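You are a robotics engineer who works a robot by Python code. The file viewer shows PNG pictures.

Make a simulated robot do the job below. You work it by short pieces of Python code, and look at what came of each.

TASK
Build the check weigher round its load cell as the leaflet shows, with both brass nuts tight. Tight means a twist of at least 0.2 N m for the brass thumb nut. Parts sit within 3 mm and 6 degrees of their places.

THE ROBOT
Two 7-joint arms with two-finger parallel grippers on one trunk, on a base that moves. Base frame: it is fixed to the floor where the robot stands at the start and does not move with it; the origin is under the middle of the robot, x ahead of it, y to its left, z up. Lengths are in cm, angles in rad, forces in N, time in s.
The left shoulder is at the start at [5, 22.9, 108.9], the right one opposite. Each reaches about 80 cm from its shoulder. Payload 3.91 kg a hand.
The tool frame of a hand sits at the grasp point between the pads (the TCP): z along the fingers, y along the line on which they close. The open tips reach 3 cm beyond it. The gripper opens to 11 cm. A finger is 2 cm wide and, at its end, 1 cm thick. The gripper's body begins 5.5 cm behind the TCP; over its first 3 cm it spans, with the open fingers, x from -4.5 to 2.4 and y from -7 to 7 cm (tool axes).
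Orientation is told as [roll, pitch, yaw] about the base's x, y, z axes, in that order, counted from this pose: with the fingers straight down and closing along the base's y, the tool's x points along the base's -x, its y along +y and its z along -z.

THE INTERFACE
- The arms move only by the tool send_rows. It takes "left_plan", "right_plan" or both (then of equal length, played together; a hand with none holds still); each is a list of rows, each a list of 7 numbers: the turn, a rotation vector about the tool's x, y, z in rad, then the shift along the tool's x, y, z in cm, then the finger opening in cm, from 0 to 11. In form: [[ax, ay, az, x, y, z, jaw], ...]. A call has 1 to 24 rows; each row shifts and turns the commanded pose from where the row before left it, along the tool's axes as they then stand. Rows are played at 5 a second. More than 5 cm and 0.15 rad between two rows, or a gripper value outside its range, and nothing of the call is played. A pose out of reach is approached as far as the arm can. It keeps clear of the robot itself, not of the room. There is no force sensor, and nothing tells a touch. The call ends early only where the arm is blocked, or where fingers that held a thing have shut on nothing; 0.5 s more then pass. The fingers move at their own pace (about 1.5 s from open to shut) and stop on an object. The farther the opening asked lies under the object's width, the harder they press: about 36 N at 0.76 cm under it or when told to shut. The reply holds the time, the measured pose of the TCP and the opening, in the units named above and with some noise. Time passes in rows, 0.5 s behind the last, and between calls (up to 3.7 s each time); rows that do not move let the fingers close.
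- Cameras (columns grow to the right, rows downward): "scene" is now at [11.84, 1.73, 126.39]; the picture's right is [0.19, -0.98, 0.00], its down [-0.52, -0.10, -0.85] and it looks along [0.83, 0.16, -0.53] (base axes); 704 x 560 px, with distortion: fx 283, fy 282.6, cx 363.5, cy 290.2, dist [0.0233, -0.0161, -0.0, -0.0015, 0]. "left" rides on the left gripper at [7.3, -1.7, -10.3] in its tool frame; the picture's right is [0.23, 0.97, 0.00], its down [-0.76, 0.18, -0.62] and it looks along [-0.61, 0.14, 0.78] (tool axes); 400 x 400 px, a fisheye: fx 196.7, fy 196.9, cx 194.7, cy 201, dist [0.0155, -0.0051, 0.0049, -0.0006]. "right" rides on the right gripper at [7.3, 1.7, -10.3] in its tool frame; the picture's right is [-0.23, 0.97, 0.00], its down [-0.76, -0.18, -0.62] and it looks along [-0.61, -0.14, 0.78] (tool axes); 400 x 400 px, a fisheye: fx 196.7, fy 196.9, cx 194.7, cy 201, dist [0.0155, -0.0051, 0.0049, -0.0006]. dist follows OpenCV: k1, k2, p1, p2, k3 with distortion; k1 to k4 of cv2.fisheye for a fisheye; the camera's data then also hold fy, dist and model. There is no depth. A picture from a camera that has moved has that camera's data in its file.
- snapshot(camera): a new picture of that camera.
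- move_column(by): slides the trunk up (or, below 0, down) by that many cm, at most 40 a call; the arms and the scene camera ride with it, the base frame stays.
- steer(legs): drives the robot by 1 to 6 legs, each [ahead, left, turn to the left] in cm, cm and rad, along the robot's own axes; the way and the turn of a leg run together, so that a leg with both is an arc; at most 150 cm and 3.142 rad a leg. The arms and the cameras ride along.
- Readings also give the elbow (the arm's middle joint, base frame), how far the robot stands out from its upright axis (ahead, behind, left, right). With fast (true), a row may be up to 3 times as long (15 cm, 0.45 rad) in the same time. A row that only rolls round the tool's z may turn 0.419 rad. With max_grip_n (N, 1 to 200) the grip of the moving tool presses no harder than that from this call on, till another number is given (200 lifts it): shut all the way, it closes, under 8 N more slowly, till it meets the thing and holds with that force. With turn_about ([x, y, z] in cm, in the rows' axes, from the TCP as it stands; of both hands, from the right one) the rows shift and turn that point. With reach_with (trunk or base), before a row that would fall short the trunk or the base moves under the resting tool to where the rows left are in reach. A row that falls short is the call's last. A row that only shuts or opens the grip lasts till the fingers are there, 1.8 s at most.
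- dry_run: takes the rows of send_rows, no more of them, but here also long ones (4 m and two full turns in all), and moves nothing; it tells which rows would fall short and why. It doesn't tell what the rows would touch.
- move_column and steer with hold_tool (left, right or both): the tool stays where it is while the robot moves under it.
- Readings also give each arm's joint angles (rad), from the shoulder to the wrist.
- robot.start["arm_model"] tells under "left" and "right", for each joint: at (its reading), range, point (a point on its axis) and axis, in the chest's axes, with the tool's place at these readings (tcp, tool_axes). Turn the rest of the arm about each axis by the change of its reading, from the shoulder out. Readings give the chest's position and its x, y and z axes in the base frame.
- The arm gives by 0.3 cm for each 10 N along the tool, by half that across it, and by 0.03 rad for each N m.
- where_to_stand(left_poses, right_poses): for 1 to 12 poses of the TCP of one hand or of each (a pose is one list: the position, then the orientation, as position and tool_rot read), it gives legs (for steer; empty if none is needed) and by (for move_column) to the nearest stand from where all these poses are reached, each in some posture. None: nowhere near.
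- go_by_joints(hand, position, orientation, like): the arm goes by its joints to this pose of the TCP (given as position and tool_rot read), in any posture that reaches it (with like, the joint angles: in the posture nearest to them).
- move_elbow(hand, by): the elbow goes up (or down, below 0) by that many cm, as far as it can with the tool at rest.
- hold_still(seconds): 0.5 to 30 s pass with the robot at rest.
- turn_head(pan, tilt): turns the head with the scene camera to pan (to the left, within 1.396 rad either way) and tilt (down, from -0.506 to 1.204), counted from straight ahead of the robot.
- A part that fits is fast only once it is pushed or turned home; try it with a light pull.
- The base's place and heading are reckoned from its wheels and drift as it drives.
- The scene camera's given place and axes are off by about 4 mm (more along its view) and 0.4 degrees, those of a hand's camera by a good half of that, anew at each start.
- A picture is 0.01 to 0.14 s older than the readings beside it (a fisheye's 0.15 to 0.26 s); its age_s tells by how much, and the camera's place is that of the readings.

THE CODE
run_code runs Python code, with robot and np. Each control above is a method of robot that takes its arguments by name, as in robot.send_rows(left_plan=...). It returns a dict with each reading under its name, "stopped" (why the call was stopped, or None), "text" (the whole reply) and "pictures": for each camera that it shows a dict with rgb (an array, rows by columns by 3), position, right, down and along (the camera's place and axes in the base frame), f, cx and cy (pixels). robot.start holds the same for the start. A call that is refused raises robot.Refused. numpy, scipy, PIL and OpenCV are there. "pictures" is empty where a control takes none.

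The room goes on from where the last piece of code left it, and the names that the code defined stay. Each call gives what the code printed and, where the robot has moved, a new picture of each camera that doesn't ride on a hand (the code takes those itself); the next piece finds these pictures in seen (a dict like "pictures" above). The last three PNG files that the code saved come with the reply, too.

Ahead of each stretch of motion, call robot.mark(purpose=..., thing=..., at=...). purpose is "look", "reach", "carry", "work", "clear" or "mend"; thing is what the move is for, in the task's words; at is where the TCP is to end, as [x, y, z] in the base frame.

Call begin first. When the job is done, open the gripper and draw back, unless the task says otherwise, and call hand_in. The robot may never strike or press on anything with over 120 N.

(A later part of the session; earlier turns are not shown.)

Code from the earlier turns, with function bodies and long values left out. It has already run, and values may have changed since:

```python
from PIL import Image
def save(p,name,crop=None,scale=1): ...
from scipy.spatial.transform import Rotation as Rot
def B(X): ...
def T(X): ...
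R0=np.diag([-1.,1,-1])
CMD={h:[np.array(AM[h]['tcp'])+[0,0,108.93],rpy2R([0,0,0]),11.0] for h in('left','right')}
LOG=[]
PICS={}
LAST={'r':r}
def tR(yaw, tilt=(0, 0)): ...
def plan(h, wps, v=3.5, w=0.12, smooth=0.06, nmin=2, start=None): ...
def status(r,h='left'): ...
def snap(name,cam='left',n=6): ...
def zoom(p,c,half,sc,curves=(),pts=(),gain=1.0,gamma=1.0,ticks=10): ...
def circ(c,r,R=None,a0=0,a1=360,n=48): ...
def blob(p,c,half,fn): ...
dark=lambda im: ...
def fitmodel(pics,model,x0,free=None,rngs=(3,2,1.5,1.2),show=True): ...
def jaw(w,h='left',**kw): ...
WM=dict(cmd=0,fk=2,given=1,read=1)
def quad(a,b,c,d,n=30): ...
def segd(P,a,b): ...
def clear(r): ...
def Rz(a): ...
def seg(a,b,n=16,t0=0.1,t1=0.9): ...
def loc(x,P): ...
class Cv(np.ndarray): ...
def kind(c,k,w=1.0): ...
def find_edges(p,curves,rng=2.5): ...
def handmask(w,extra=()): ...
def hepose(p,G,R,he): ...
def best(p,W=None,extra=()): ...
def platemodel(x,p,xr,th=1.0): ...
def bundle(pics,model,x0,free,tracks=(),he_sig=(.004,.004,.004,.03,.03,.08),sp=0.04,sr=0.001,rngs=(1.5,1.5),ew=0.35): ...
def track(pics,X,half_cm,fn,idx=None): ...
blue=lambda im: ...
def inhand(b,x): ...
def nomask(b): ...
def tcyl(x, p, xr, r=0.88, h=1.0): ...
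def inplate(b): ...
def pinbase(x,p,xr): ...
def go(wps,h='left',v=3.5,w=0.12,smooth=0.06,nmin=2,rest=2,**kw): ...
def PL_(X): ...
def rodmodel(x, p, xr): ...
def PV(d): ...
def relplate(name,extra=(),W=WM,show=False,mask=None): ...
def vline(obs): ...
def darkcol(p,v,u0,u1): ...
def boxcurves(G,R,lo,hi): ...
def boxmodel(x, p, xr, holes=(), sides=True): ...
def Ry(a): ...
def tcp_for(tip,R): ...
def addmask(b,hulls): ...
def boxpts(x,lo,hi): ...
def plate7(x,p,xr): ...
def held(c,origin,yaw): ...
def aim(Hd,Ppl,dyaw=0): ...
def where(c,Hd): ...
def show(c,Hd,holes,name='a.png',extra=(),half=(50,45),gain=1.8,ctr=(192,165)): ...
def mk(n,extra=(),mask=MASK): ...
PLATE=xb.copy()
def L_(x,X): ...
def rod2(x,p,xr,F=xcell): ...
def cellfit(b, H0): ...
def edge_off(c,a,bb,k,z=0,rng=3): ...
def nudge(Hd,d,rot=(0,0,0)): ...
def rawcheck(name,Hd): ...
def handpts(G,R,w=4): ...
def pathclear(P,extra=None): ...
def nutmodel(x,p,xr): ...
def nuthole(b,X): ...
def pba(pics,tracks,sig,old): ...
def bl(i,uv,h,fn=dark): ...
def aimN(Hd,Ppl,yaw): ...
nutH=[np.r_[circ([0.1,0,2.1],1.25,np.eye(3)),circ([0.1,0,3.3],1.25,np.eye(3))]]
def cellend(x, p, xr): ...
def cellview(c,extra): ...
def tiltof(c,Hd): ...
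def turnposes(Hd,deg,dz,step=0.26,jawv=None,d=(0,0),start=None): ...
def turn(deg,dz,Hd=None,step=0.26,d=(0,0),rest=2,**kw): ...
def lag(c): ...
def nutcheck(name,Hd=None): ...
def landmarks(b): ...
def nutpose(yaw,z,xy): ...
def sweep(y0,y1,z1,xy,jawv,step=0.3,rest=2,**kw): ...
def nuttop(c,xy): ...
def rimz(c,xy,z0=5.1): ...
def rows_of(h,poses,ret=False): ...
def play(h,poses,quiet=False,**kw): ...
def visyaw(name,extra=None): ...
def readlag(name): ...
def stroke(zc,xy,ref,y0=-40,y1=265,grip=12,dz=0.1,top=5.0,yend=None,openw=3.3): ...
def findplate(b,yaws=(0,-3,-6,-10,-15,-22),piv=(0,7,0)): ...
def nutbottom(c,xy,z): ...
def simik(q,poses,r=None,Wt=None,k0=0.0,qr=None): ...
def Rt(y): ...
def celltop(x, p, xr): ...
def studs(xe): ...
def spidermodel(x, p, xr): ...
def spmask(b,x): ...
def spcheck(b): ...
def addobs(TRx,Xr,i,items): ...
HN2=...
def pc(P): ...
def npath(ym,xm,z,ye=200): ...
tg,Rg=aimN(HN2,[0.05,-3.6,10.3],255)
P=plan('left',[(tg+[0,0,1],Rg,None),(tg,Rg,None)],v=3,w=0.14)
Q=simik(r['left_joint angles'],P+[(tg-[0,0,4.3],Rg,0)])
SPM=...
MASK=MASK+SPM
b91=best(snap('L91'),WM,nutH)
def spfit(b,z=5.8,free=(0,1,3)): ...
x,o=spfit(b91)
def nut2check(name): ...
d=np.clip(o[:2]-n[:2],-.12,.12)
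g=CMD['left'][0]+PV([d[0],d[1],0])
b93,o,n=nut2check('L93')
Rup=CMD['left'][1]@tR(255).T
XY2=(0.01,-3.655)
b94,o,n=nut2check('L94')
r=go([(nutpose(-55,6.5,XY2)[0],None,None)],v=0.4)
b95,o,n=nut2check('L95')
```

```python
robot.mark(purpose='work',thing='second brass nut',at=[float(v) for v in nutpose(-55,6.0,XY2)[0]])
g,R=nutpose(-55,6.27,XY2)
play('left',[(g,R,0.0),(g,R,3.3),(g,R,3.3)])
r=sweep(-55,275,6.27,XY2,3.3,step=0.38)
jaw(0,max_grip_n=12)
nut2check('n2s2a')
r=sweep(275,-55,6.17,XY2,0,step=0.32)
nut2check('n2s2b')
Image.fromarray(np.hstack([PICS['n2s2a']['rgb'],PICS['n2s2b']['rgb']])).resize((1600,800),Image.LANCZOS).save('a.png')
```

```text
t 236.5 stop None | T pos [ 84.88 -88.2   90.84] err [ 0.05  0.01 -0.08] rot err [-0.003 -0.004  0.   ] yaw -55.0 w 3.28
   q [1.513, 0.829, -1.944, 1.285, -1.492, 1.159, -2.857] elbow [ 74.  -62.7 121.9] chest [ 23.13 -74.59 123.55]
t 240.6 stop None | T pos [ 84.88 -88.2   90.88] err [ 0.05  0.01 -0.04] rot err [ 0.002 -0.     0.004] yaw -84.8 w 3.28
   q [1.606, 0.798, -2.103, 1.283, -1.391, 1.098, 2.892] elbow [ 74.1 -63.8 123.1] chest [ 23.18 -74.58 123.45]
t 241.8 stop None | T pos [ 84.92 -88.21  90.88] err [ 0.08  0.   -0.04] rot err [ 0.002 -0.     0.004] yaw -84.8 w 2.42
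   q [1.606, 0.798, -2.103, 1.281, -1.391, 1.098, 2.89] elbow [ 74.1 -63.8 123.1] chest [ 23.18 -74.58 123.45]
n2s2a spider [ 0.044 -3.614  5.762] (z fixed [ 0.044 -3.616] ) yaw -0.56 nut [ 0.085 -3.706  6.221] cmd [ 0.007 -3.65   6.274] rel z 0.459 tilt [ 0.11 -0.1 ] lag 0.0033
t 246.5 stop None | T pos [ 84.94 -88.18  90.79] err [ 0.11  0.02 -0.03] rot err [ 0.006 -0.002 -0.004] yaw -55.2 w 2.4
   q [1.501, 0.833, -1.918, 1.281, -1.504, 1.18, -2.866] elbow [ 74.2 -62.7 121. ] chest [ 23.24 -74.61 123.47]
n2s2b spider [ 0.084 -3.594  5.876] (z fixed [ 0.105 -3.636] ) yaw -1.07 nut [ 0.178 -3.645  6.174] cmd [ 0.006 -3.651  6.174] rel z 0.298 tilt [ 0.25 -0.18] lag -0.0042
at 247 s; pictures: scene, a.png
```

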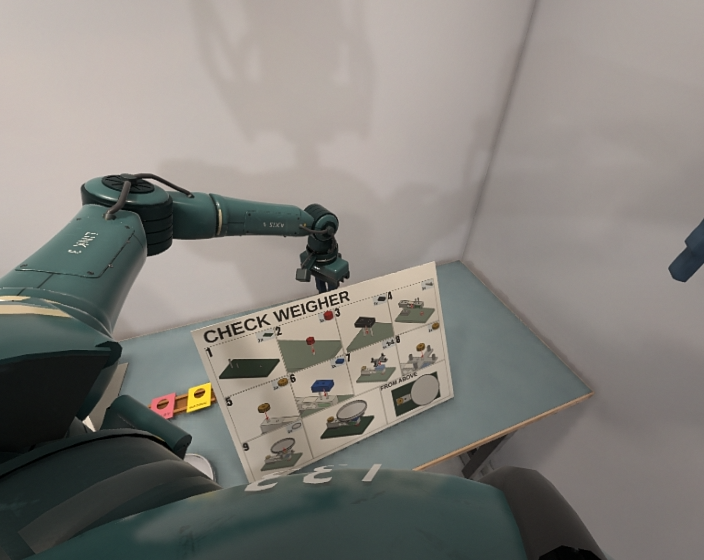

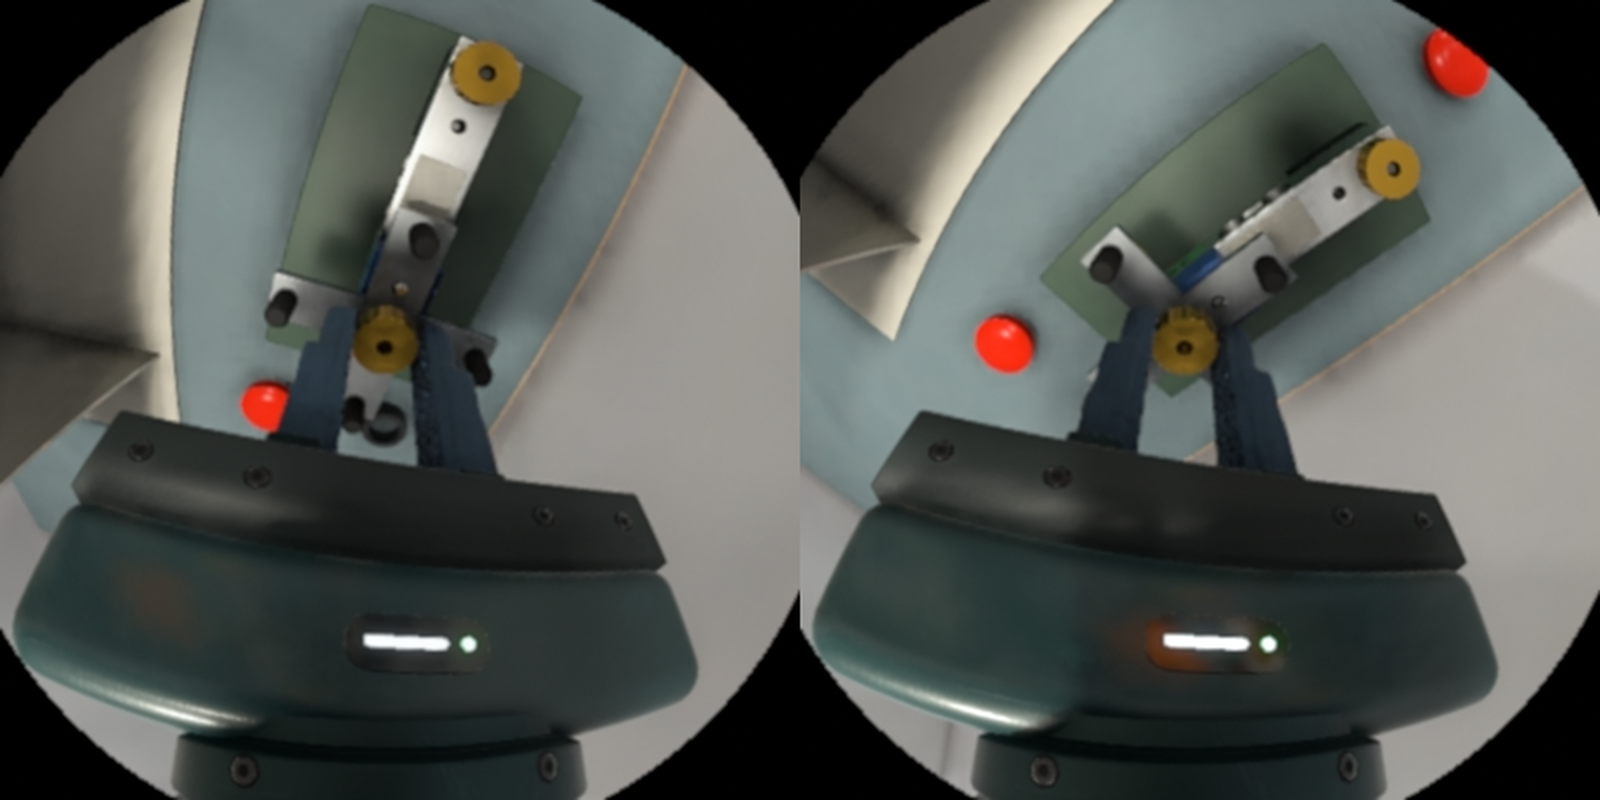

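```python
robot.mark(purpose='work',thing='second brass nut',at=[float(v) for v in nutpose(-55,6.07,XY2)[0]])
jaw(3.3)
r=sweep(-55,275,6.17,XY2,3.3,step=0.38,rest=1)
jaw(0,max_grip_n=12)
nut2check('n2s3a')
r=sweep(275,-55,6.07,XY2,0,step=0.32)
nut2check('n2s3b')
def crop(n,x0=130,y0=110,w=130,s=6): return np.array(Image.fromarray(PICS[n]['rgb'][y0:y0+w,x0:x0+w]).resize((w*s,w*s),Image.BICUBIC))
Image.fromarray(np.hstack([crop('n2s2b'),crop('n2s3b')])).save('a.png')
```

```text
t 247.1 stop None | T pos [ 84.88 -88.23  90.79] err [ 0.04 -0.03 -0.03] rot err [ 0.005 -0.001 -0.001] yaw -55.1 w 3.31
   q [1.501, 0.831, -1.918, 1.281, -1.504, 1.18, -2.861] elbow [ 74.  -62.8 121.4] chest [ 23.21 -74.61 123.47]
t 251.1 stop None | T pos [ 84.88 -88.2   90.8 ] err [ 0.05  0.01 -0.02] rot err [ 0.    -0.003  0.006] yaw -84.7 w 3.31
   q [1.609, 0.798, -2.112, 1.283, -1.386, 1.091, 2.892] elbow [ 74.1 -63.7 123.5] chest [ 23.21 -74.61 123.52]
t 252.3 stop None | T pos [ 84.92 -88.21  90.82] err [0.08 0.   0.  ] rot err [ 0.    -0.002 -0.001] yaw -85.1 w 2.33
   q [1.609, 0.798, -2.112, 1.283, -1.388, 1.091, 2.883] elbow [ 74.  -63.9 123.1] chest [ 23.21 -74.61 123.52]
n2s3a spider [ 0.096 -3.522  5.77 ] (z fixed [ 0.098 -3.526] ) yaw -0.62 nut [ 0.138 -3.634  6.135] cmd [ 0.007 -3.65   6.174] rel z 0.365 tilt [ 0.06 -0.16] lag -0.0032
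t 257.0 stop None | T pos [ 85.02 -88.18  90.71] err [ 0.18  0.03 -0.01] rot err [-0.002 -0.004 -0.005] yaw -55.3 w 2.32
   q [1.504, 0.834, -1.925, 1.288, -1.504, 1.168, -2.864] elbow [ 74.  -62.7 121.2] chest [ 23.24 -74.61 123.47]
n2s3b spider [ 0.083 -3.647  5.823] (z fixed [ 0.096 -3.667] ) yaw -1.14 nut [ 0.18  -3.707  6.055] cmd [ 0.006 -3.651  6.074] rel z 0.232 tilt [-0.14 -0.34] lag -0.0059
at 257 s; pictures: scene, a.png
```

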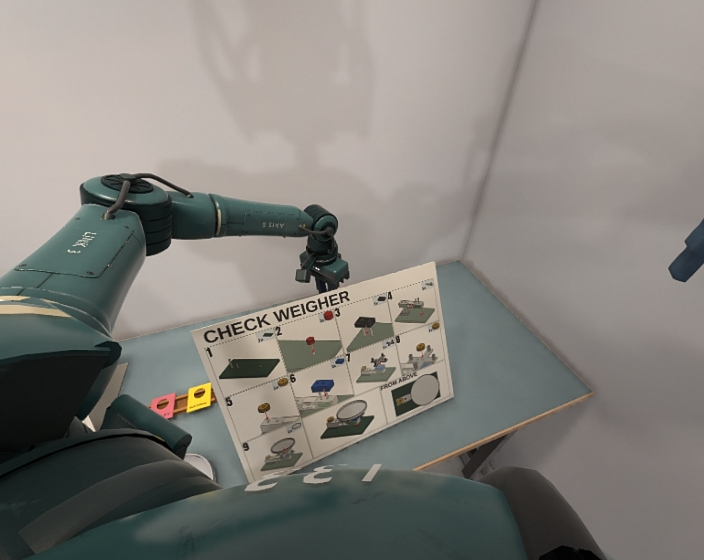

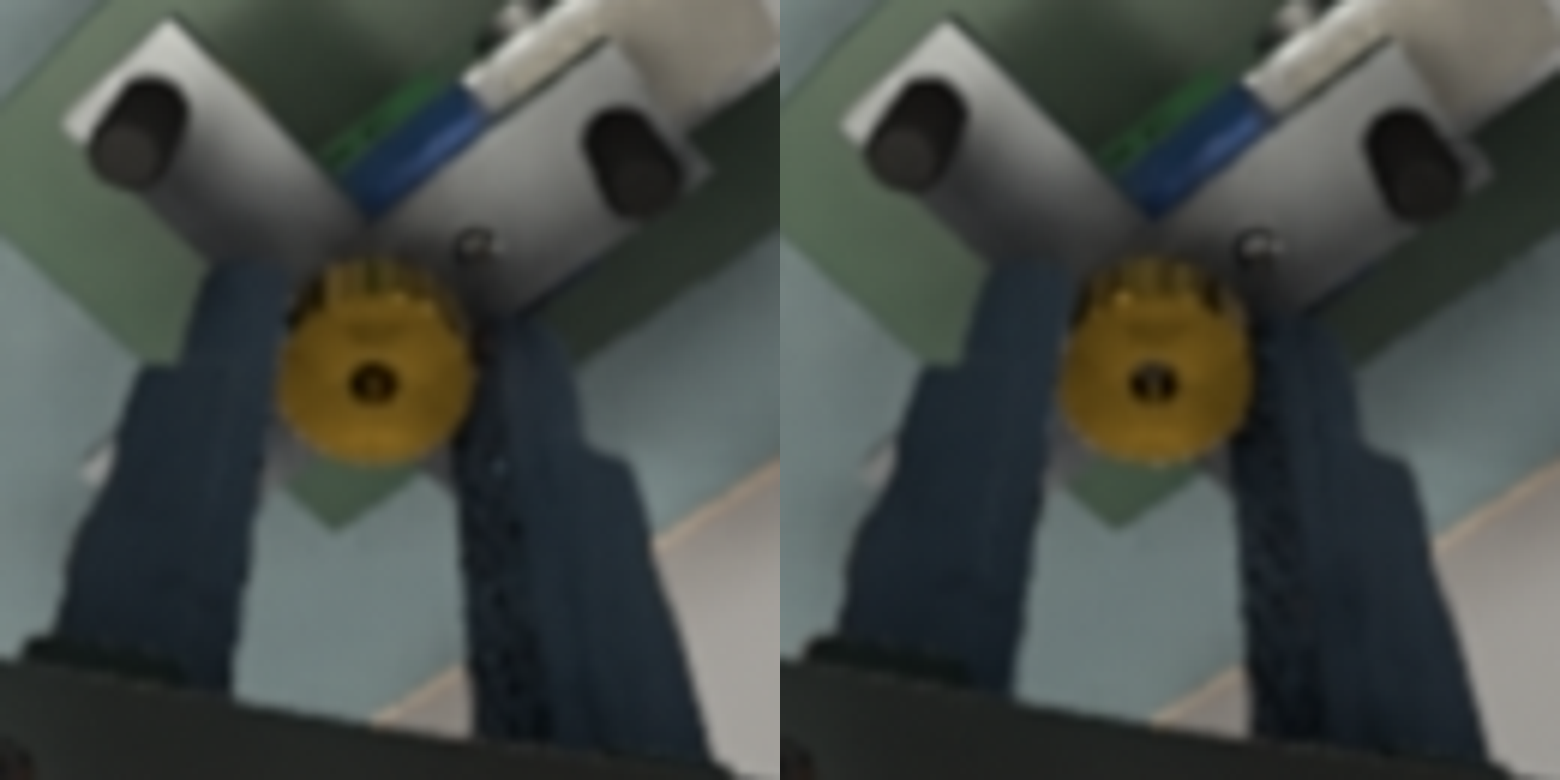

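```python
XY2=(0.07,-3.645)
robot.mark(purpose='work',thing='second brass nut',at=[float(v) for v in nutpose(-55,5.98,XY2)[0]])
jaw(3.3)
r=sweep(-55,275,6.07,XY2,3.3,step=0.38,rest=1)
jaw(0,max_grip_n=12)
nut2check('n2s4a')
r=sweep(275,-55,5.99,XY2,0,step=0.30)
nut2check('n2s4b')
Image.fromarray(np.vstack([np.hstack([crop('n2s3a'),crop('n2s4a')]),np.hstack([crop('n2s3b'),crop('n2s4b')])])).save('a.png')
```

```text
t 257.8 stop None | T pos [ 84.76 -88.12  90.66] err [-0.07  0.09 -0.06] rot err [-0.001 -0.005  0.   ] yaw -55.0 w 3.32
   q [1.504, 0.836, -1.927, 1.292, -1.506, 1.166, -2.854] elbow [ 73.9 -62.6 121. ] chest [ 23.21 -74.61 123.47]
t 261.9 stop None | T pos [ 84.88 -88.23  90.72] err [-0.01 -0.02  0.  ] rot err [ 0.    -0.002 -0.002] yaw -85.1 w 3.32
   q [1.614, 0.799, -2.117, 1.288, -1.386, 1.086, 2.889] elbow [ 73.9 -63.5 123.4] chest [ 23.08 -74.61 123.35]
t 263.1 stop None | T pos [ 84.91 -88.21  90.72] err [ 0.02 -0.01  0.  ] rot err [-0.002 -0.005  0.001] yaw -85.0 w 2.38
   q [1.614, 0.799, -2.117, 1.288, -1.386, 1.086, 2.889] elbow [ 73.9 -63.5 123.4] chest [ 23.08 -74.61 123.35]
n2s4a spider [ 0.028 -3.618  5.789] (z fixed [ 0.031 -3.629] ) yaw -0.89 nut [ 0.07  -3.699  6.053] cmd [ 0.067 -3.646  6.074] rel z 0.264 tilt [-0.11 -0.28] lag -0.0002
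t 268.1 stop None | T pos [ 84.93 -88.21  90.62] err [ 0.04 -0.   -0.02] rot err [ 0.002 -0.005  0.001] yaw -54.9 w 2.34
   q [1.506, 0.831, -1.934, 1.283, -1.497, 1.166, -2.862] elbow [ 73.8 -63.  121.4] chest [ 23.11 -74.58 123.43]
n2s4b spider [-0.018 -3.605  5.782] (z fixed [-0.013 -3.61 ] ) yaw -3.27 nut [ 0.065 -3.624  5.937] cmd [ 0.066 -3.647  5.994] rel z 0.155 tilt [ 0.08 -0.26] lag -0.0002
at 268 s; pictures: scene, a.png
```

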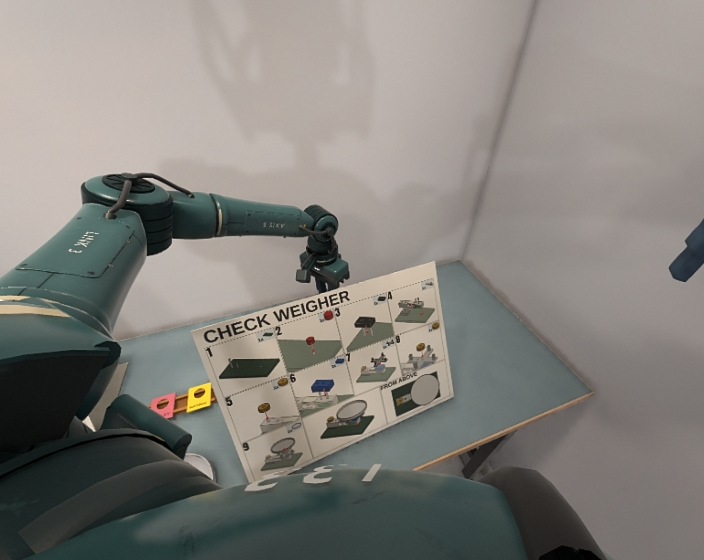

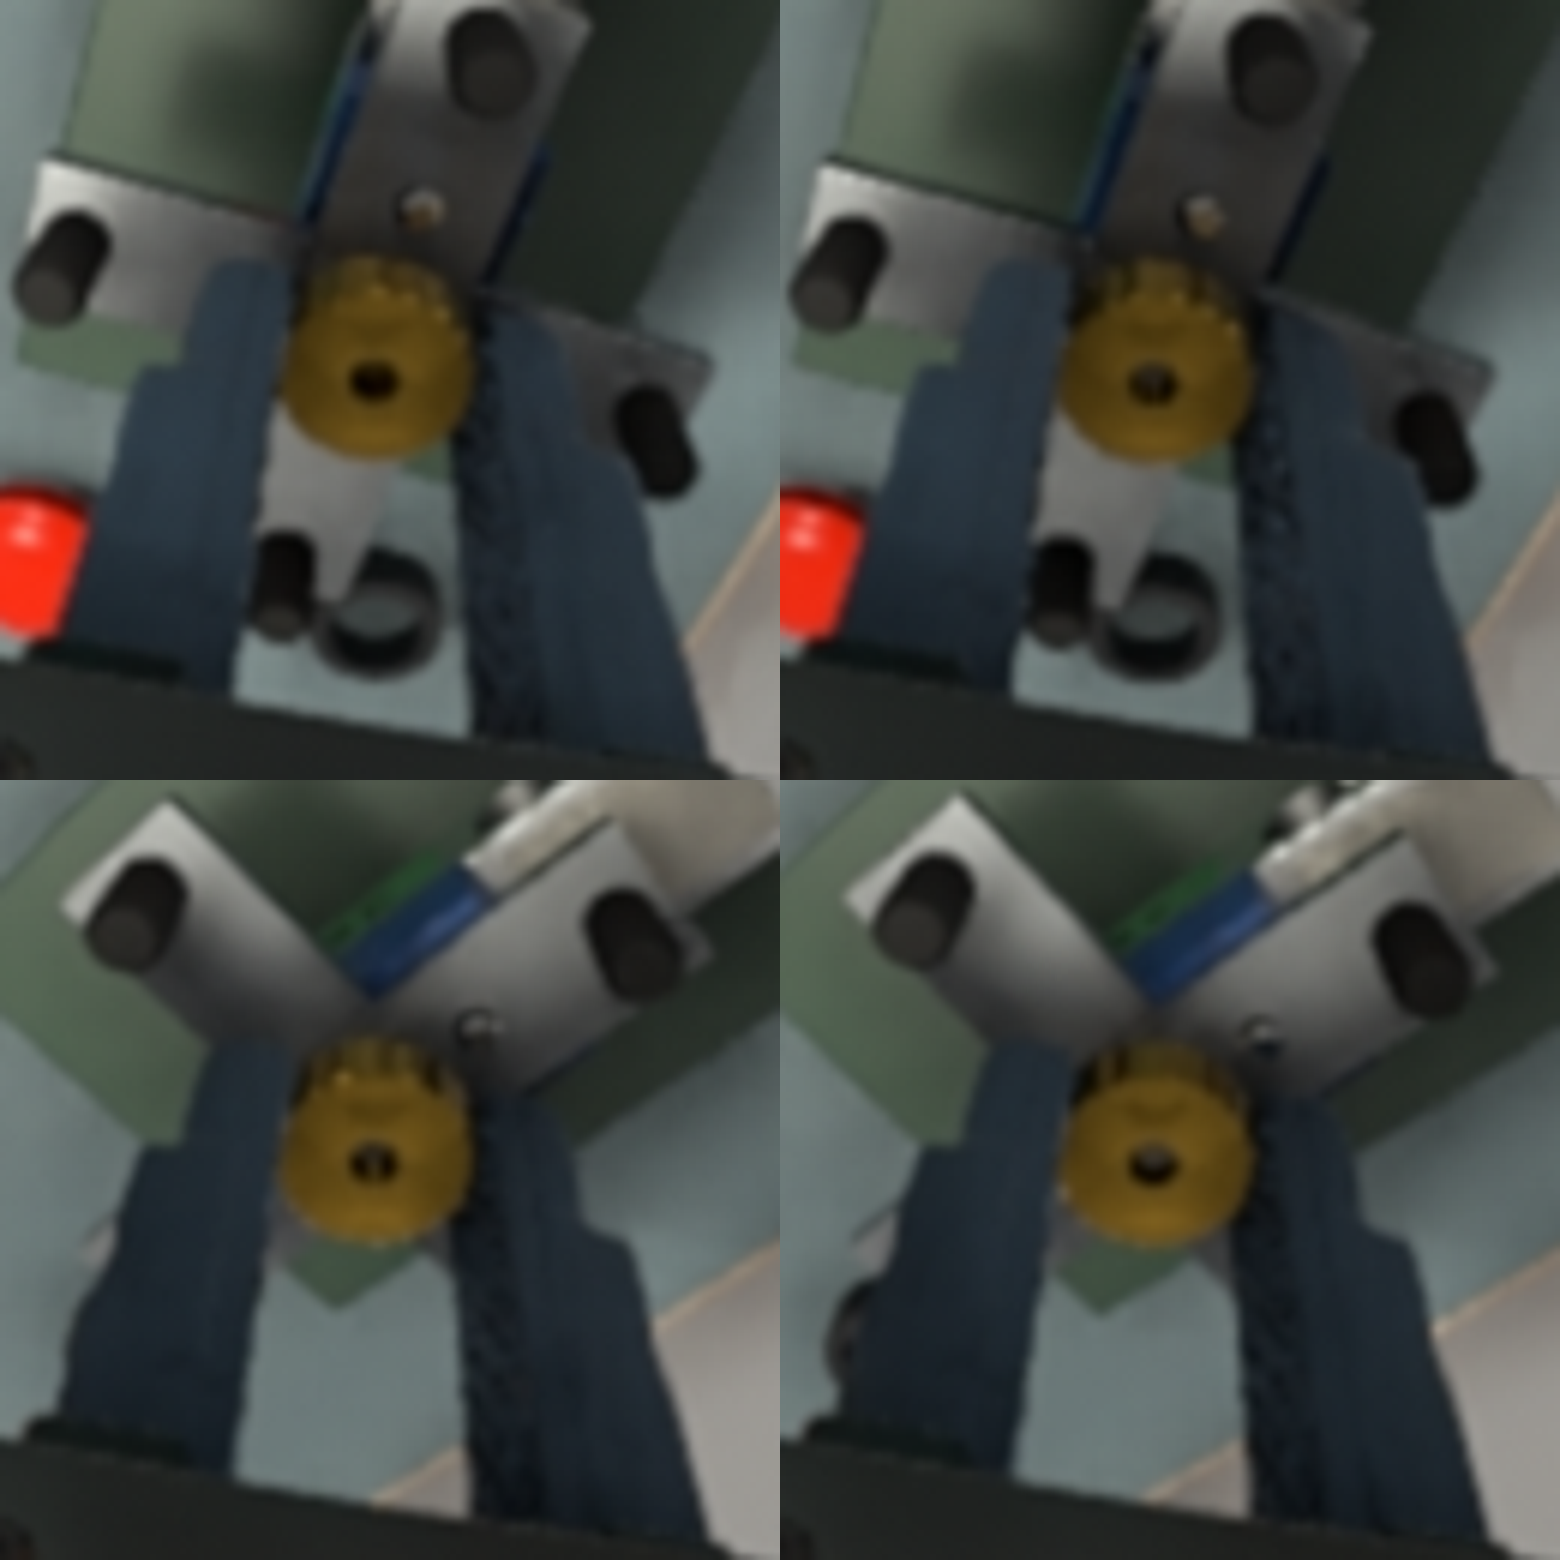

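```python
print(PLATE)
for n in ['n2s2a','n2s2b','n2s3a','n2s3b','n2s4a','n2s4b']:
    b=best(PICS[n],WM,nutH);addmask(b,MASK)
    xx=fitmodel([b],platemodel,PLATE,free=range(4),rngs=(6,4,3,2,1.5,1.5));print(n,xx[:4],readlag(n))
L=[]
for i in range(6):
    snap('tmp');L.append(readlag('tmp'))
print(np.round(L,4),np.mean(L))
Image.fromarray(np.hstack([PICS['n2s3b']['rgb'],PICS['tmp']['rgb']])).resize((1600,800),Image.LANCZOS).save('a.png')
```

```text
[ 84.918 -84.552  81.488  -1.426  11.     19.   ]
fit [ 84.936 -84.577  81.524  -1.684  11.     19.   ] rms 0.17
n2s2a [ 84.936 -84.577  81.524  -1.684] 0.003339706691159818
fit [ 85.009 -84.532  81.57   -1.633  11.     19.   ] rms 0.12
n2s2b [ 85.009 -84.532  81.57   -1.633] -0.004233915680485014
fit [ 84.986 -84.493  81.507  -1.657  11.     19.   ] rms 0.12
n2s3a [ 84.986 -84.493  81.507  -1.657] -0.0032000538386911842
fit [ 84.999 -84.602  81.524  -1.657  11.     19.   ] rms 0.11
n2s3b [ 84.999 -84.602  81.524  -1.657] -0.005903718060546009
fit [ 84.921 -84.601  81.549  -1.698  11.     19.   ] rms 0.11
n2s4a [ 84.921 -84.601  81.549  -1.698] -0.00022306774463676517
fit [ 85.056 -84.542  81.496  -3.598  11.     19.   ] rms 0.08
n2s4b [ 85.056 -84.542  81.496  -3.598] -0.00019452662305021904
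[-0. -0. -0. -0. -0. -0.] -0.00019452662305021904
at 268 s; pictures: a.png
```

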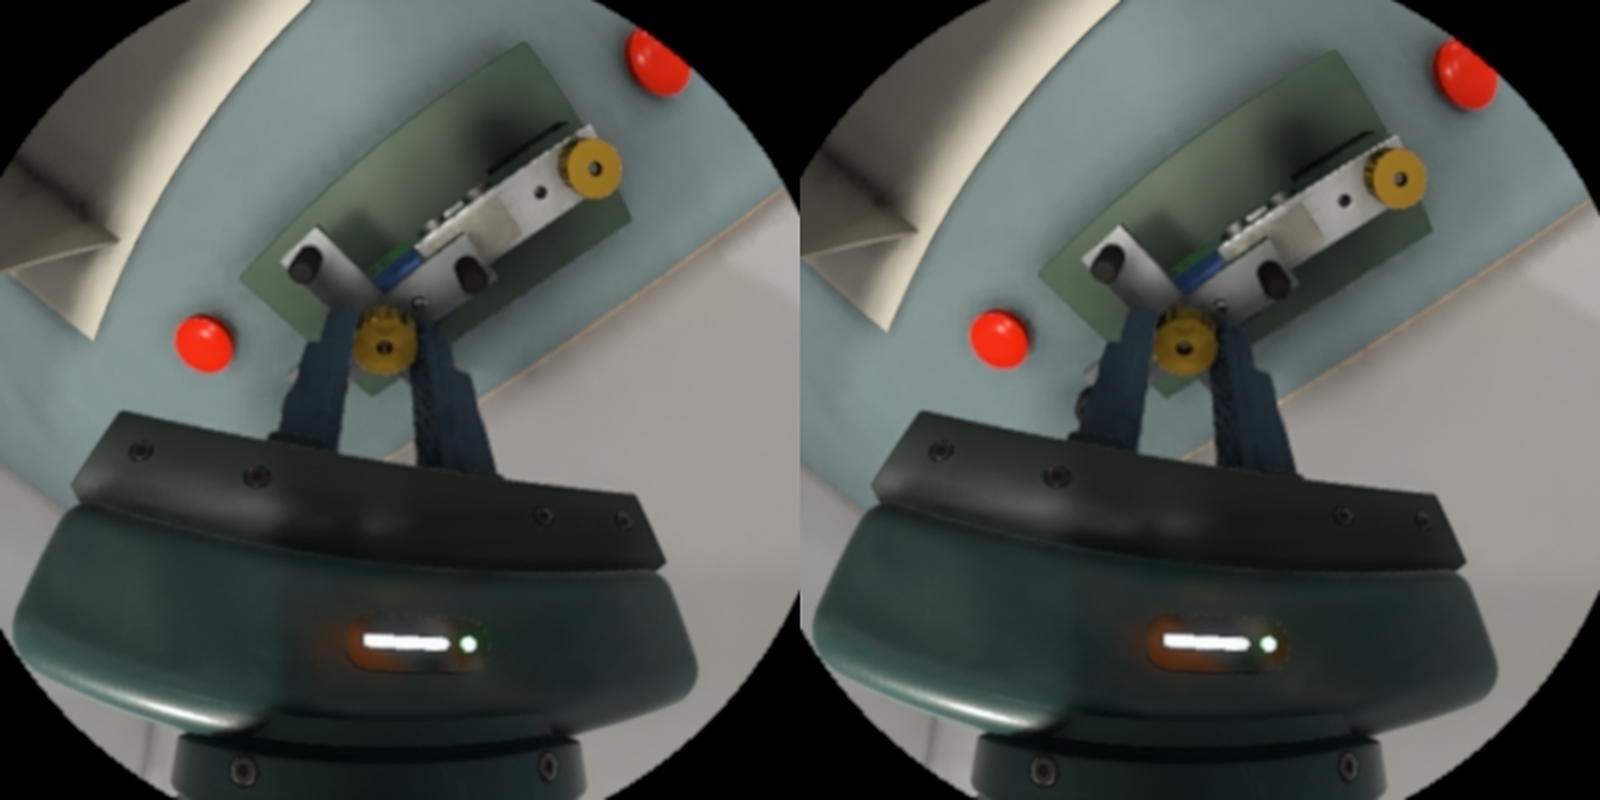

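```python
print(WM)
r=robot.hold_still(seconds=0.5);LAST['r']=r;status(r)
def vlag(n,new=True):
    if new: snap(n)
    b=best(PICS[n],dict(cmd=1,fk=0,given=0,read=0) if isinstance(WM,dict) else WM,nutH);addmask(b,MASK)
    import io,contextlib
    with contextlib.redirect_stdout(io.StringIO()): xx=fitmodel([b],platemodel,PLATE,free=range(4),rngs=(6,4,3,2,1.5,1.5))
    print(n,'plate',xx[:4],'vis lag %.4f'%np.radians(-1.66-xx[3]),'read lag %.4f'%readlag(n));return xx
for n in ['n2s2a','n2s2b','n2s3a','n2s3b','n2s4a','n2s4b']: vlag(n,False)
vlag('n2s4c')
```

```text
{'cmd': 0, 'fk': 2, 'given': 1, 'read': 1}
t 268.6 stop None | T pos [ 84.93 -88.21  90.62] err [ 0.04 -0.   -0.02] rot err [ 0.001 -0.004  0.003] yaw -54.8 w 2.34
   q [1.506, 0.831, -1.934, 1.283, -1.497, 1.166, -2.861] elbow [ 73.8 -63.  121.4] chest [ 23.11 -74.59 123.43]
n2s2a plate [ 84.863 -84.539  81.567  -1.866] vis lag 0.0036 read lag 0.0033
n2s2b plate [ 84.808 -84.583  81.554  -1.379] vis lag -0.0049 read lag -0.0042
n2s3a plate [ 84.826 -84.521  81.542  -1.461] vis lag -0.0035 read lag -0.0032
n2s3b plate [ 84.775 -84.518  81.548  -1.328] vis lag -0.0058 read lag -0.0059
n2s4a plate [ 84.887 -84.534  81.575  -1.708] vis lag 0.0008 read lag -0.0002
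n2s4b plate [ 85.009 -84.583  81.561  -3.669] vis lag 0.0351 read lag -0.0002
n2s4c plate [ 84.882 -84.568  81.563  -1.57 ] vis lag -0.0016 read lag 0.0014
at 269 s; pictures: scene
```

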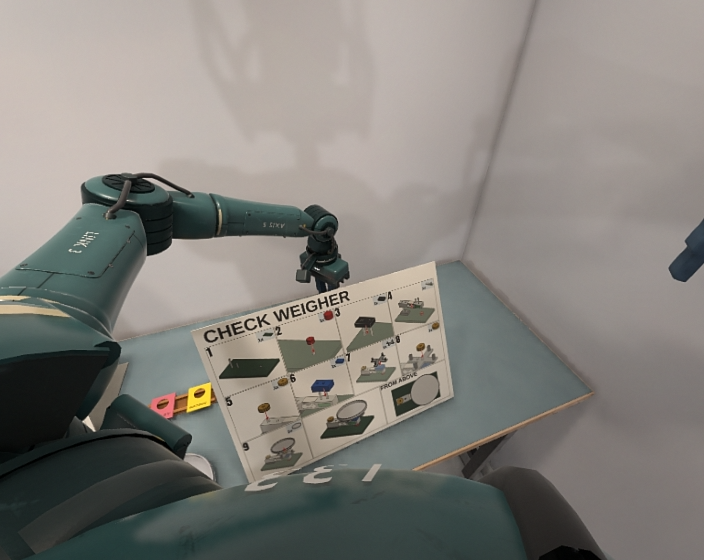

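```python
robot.mark(purpose='work',thing='second brass nut',at=[float(v) for v in nutpose(125,5.95,XY2)[0]])
jaw(3.3)
r=sweep(-55,275,5.99,XY2,3.3,step=0.38,rest=1)
jaw(0,max_grip_n=14)
vlag('n2s5a')
r=sweep(275,115,5.95,XY2,0,step=0.24)
vlag('n2s5b')
Image.fromarray(np.hstack([crop('n2s5a',163,140,60,12),crop('n2s5b',163,140,60,12)])).save('a.png')
Image.fromarray(np.hstack([PICS['n2s5a']['rgb'],PICS['n2s5b']['rgb']])).resize((1600,800),Image.LANCZOS).save('b.png')
```

```text
t 269.1 stop None | T pos [ 84.94 -88.2   90.61] err [ 0.05  0.01 -0.03] rot err [ 0.001 -0.004  0.003] yaw -54.8 w 3.32
   q [1.506, 0.831, -1.934, 1.283, -1.497, 1.166, -2.861] elbow [ 73.8 -63.  121.4] chest [ 23.11 -74.59 123.43]
t 273.1 stop None | T pos [ 84.99 -88.26  90.5 ] err [ 0.1  -0.06 -0.14] rot err [0.005 0.    0.008] yaw -84.6 w 3.32
   q [1.604, 0.791, -2.115, 1.269, -1.381, 1.089, 2.885] elbow [ 73.8 -63.8 123.4] chest [ 23.11 -74.57 123.61]
t 273.8 stop None | T pos [ 84.96 -88.26  90.59] err [ 0.06 -0.05 -0.05] rot err [0.004 0.001 0.001] yaw -85.0 w 2.4
   q [1.604, 0.792, -2.115, 1.274, -1.382, 1.089, 2.883] elbow [ 73.8 -63.8 123.4] chest [ 23.11 -74.57 123.61]
n2s5a plate [ 84.921 -84.597  81.588  -1.753] vis lag 0.0016 read lag 0.0004
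t 277.1 stop None | T pos [ 84.98 -88.28  90.55] err [ 0.09 -0.08 -0.05] rot err [0.    0.    0.001] yaw 115.1 w 2.33
   q [1.541, 0.817, -2.002, 1.274, -1.452, 1.131, 0.099] elbow [ 74.  -63.1 121.9] chest [ 23.11 -74.57 123.65]
n2s5b plate [ 84.954 -84.56   81.623  -1.605] vis lag -0.0010 read lag 0.0016
at 277 s; pictures: scene, a.png, b.png
```

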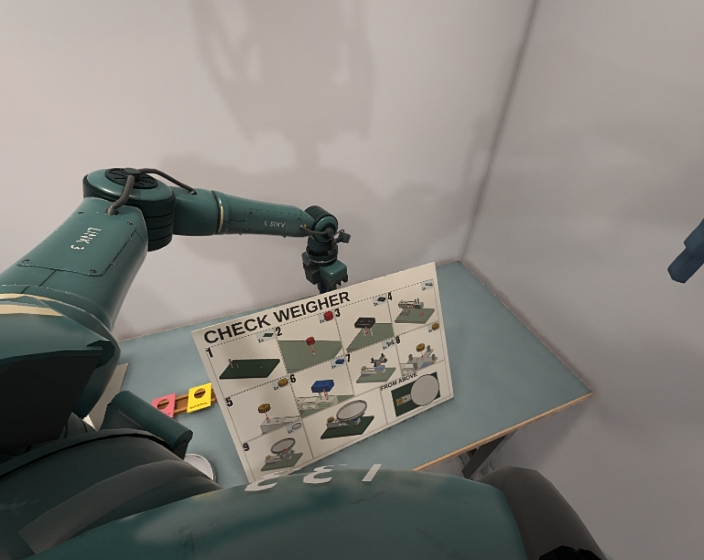

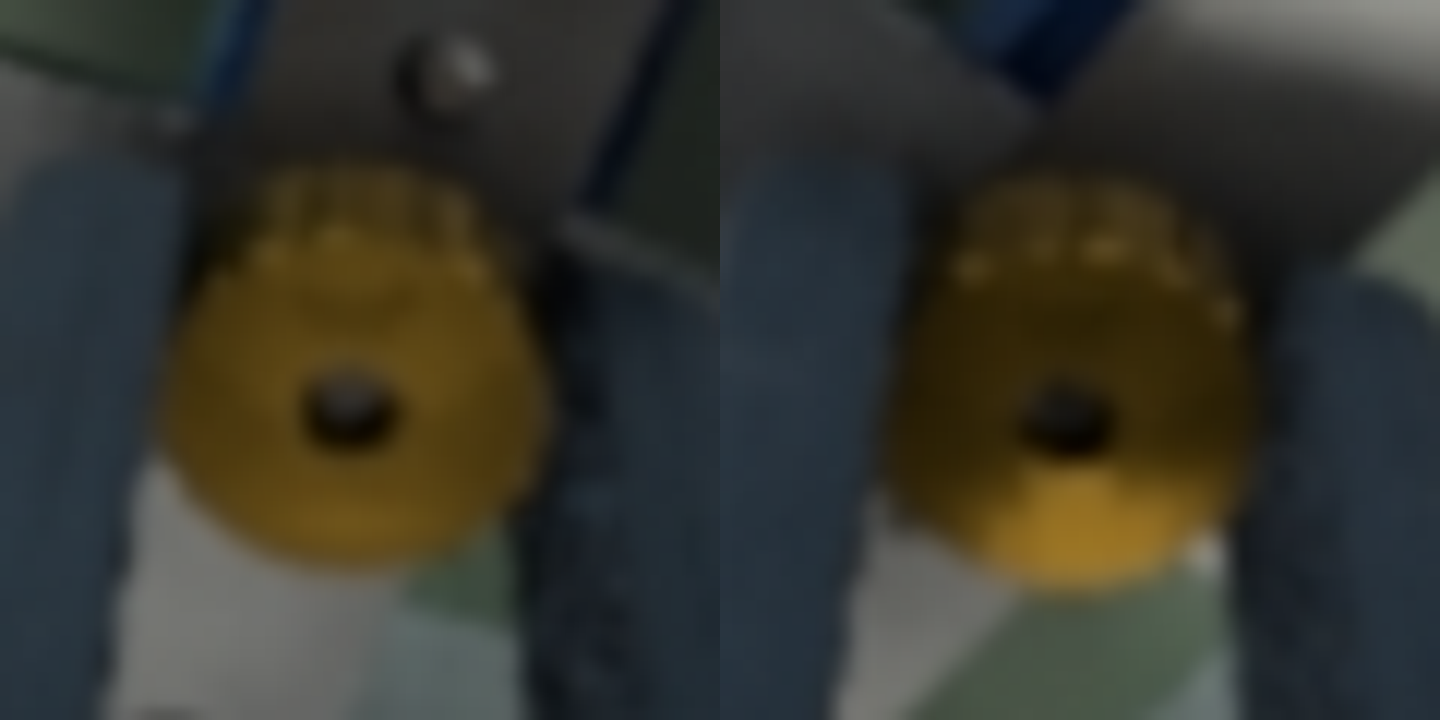

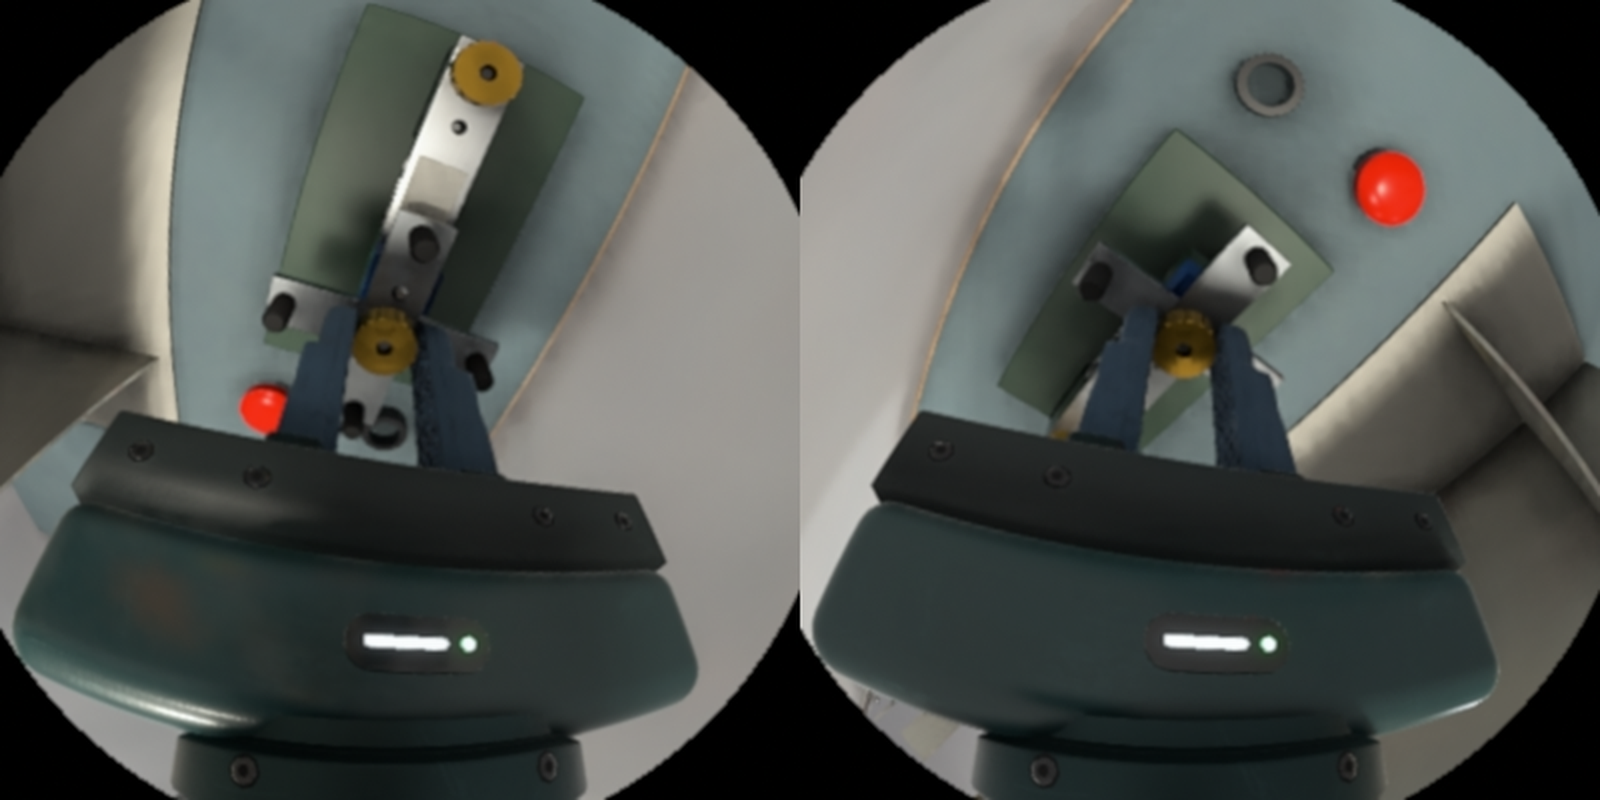

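```python
robot.mark(purpose='work',thing='second brass nut',at=[float(v) for v in nutpose(97,5.95,XY2)[0]])
jaw(0,max_grip_n=200)
vlag('n2s5c')
r=sweep(115,97,5.95,XY2,0,step=0.06)
vlag('n2s5d')
Image.fromarray(np.hstack([crop(n,163,140,60,9) for n in('n2s5b','n2s5c','n2s5d')])).save('a.png')
print([ (round(l[2]['time'],1) if 'time' in l[2] else None, l[2]['left_width']) for l in LOG[-70:]])
print([k for k in PICS])
```

```text
t 277.8 stop None | T pos [ 84.98 -88.29  90.55] err [ 0.08 -0.09 -0.05] rot err [0.    0.    0.001] yaw 115.1 w 2.3
   q [1.541, 0.817, -2.002, 1.274, -1.452, 1.131, 0.099] elbow [ 74.  -63.1 121.9] chest [ 23.11 -74.57 123.65]
n2s5c plate [ 84.952 -84.559  81.624  -1.502] vis lag -0.0028 read lag 0.0015
t 279.7 stop None | T pos [ 84.96 -88.28  90.54] err [ 0.06 -0.08 -0.06] rot err [0.005 0.    0.01 ] yaw 97.6 w 2.3
   q [1.531, 0.817, -1.986, 1.272, -1.464, 1.143, -0.204] elbow [ 74.3 -63.2 121.9] chest [ 23.11 -74.57 123.65]
n2s5d plate [ 84.996 -84.496  81.637  -2.181] vis lag 0.0091 read lag 0.0100
[(117.4, 3.26), (121.2, 3.26), (122.4, 2.44), (126.9, 2.43), (127.6, 3.31), (131.4, 3.31), (132.7, 2.37), (137.2, 2.38), (137.8, 3.31), (141.6, 3.31), (142.6, 2.41), (147.5, 2.34), (148.1, 3.28), (151.9, 3.28), (152.8, 2.43), (157.7, 2.32), (158.3, 3.33), (159.8, 3.33), (160.6, 2.32), (162.1, 2.38), (163.0, 2.38), (165.3, 2.29), (167.4, 2.39), (168.7, 3.56), (174.0, 6.33), (175.7, 6.64), (176.9, 6.35), (178.0, 4.75), (183.0, 4.75), (187.5, 4.75), (188.8, 4.75), (190.3, 4.75), (191.6, 4.75), (193.1, 4.75), (193.9, 6.03), (198.0, 10.71), (199.5, 10.71), (200.5, 9.55), (204.8, 9.54), (207.0, 9.54), (208.5, 9.54), (209.2, 10.75), (213.6, 4.2), (214.9, 4.2), (216.0, 3.63), (216.9, 2.39), (221.7, 2.38), (227.0, 2.38), (228.3, 2.38), (229.8, 2.38), (234.7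, 2.39), (235.6, 2.39), (236.5, 3.28), (240.6, 3.28), (241.8, 2.42), (246.5, 2.4), (247.1, 3.31), (251.1, 3.31), (252.3, 2.33), (257.0, 2.32), (257.8, 3.32), (261.9, 3.32), (263.1, 2.38), (268.1, 2.34), (269.1, 3.32), (273.1, 3.32), (273.8, 2.4), (277.1, 2.33), (277.8, 2.3), (279.7, 2.3)]
['L0', 'L1', 'S1', 'R1', 'L2', 'S2', 'L3', 'L4', 'L5', 'L6', 'S3', 'L7', 'L8', 'L9', 'L10', 'L11', 'L12', 'L13', 'L14', 'L15', 'L16', 'S4', 'L17', 'L18', 'L19', 'L20', 'L21', 'L22', 'L23', 'L24', 'L25', 'L26', 'L27', 'L28', 'L29', 'L30', 'L31', 'L32', 'L33', 'L34', 'L35', 'L36', 'L37', 'S5', 'L38', 'L39', 'L40', 'L41', 'L42', 'L43', 'L44', 'L45', 'L46', 'L47', 'L48', 'L49', 'N51', 'N52', 'N53', 'N54', 'N55', 'N56', 'N57', 'N58', 'N59', 'N61', 'N62', 'N63', 'N64', 'N65', 'N66', 'N67', 'N68', 'L70', 'L71', 'L72', 'L73', 'L74', 'L75', 'L76', 'L77', 'L78', 'L79', 'L80', 'L81', 'L82', 'L83', 'L84', 'L85', 'L86', 'S6', 'L87', 'L88', 'L89', 'L90', 'L91', 'L92', 'L93', 'L94', 'L95', 'n2s2a', 'n2s2b', 'n2s3a', 'n2s3b', 'n2s4a', 'n2s4b', 'tmp', 'n2s4c', 'n2s5a', 'n2s5b', 'n2s5c', 'n2s5d']
at 280 s; pictures: scene, a.png
```

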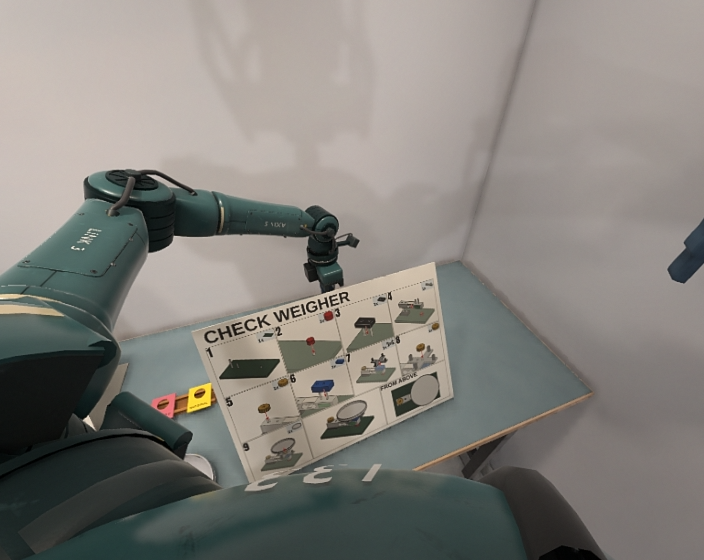

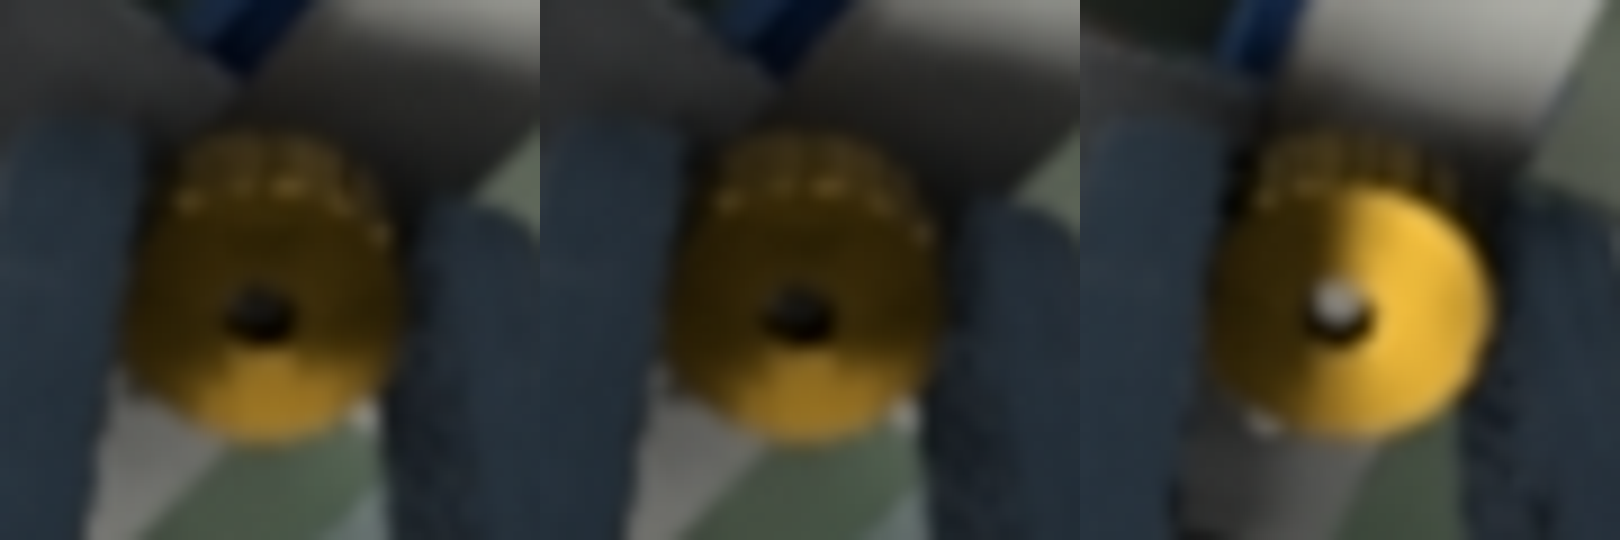

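```python
robot.mark(purpose='work',thing='second brass nut',at=[float(v) for v in nutpose(82,5.95,XY2)[0]])
r=sweep(97,82,5.96,XY2,0,step=0.05)
vlag('n2s5e')
Image.fromarray(np.hstack([crop(n,163,140,60,9) for n in('n2s5c','n2s5d','n2s5e')])).save('a.png')
Image.fromarray(np.hstack([PICS['n2s5d']['rgb'],PICS['n2s5e']['rgb']])).resize((1600,800),Image.LANCZOS).save('b.png')
```

```text
t 281.6 stop None | T pos [ 84.95 -88.25  90.54] err [ 0.05 -0.04 -0.07] rot err [-0.001  0.003  0.014] yaw 82.8 w 2.32
   q [1.522, 0.822, -1.969, 1.272, -1.468, 1.147, -0.466] elbow [ 73.9 -62.9 121.8] chest [ 23.07 -74.58 123.65]
n2s5e plate [ 85.019 -84.487  81.709  -2.25 ] vis lag 0.0103 read lag 0.0143
at 282 s; pictures: scene, a.png, b.png
```

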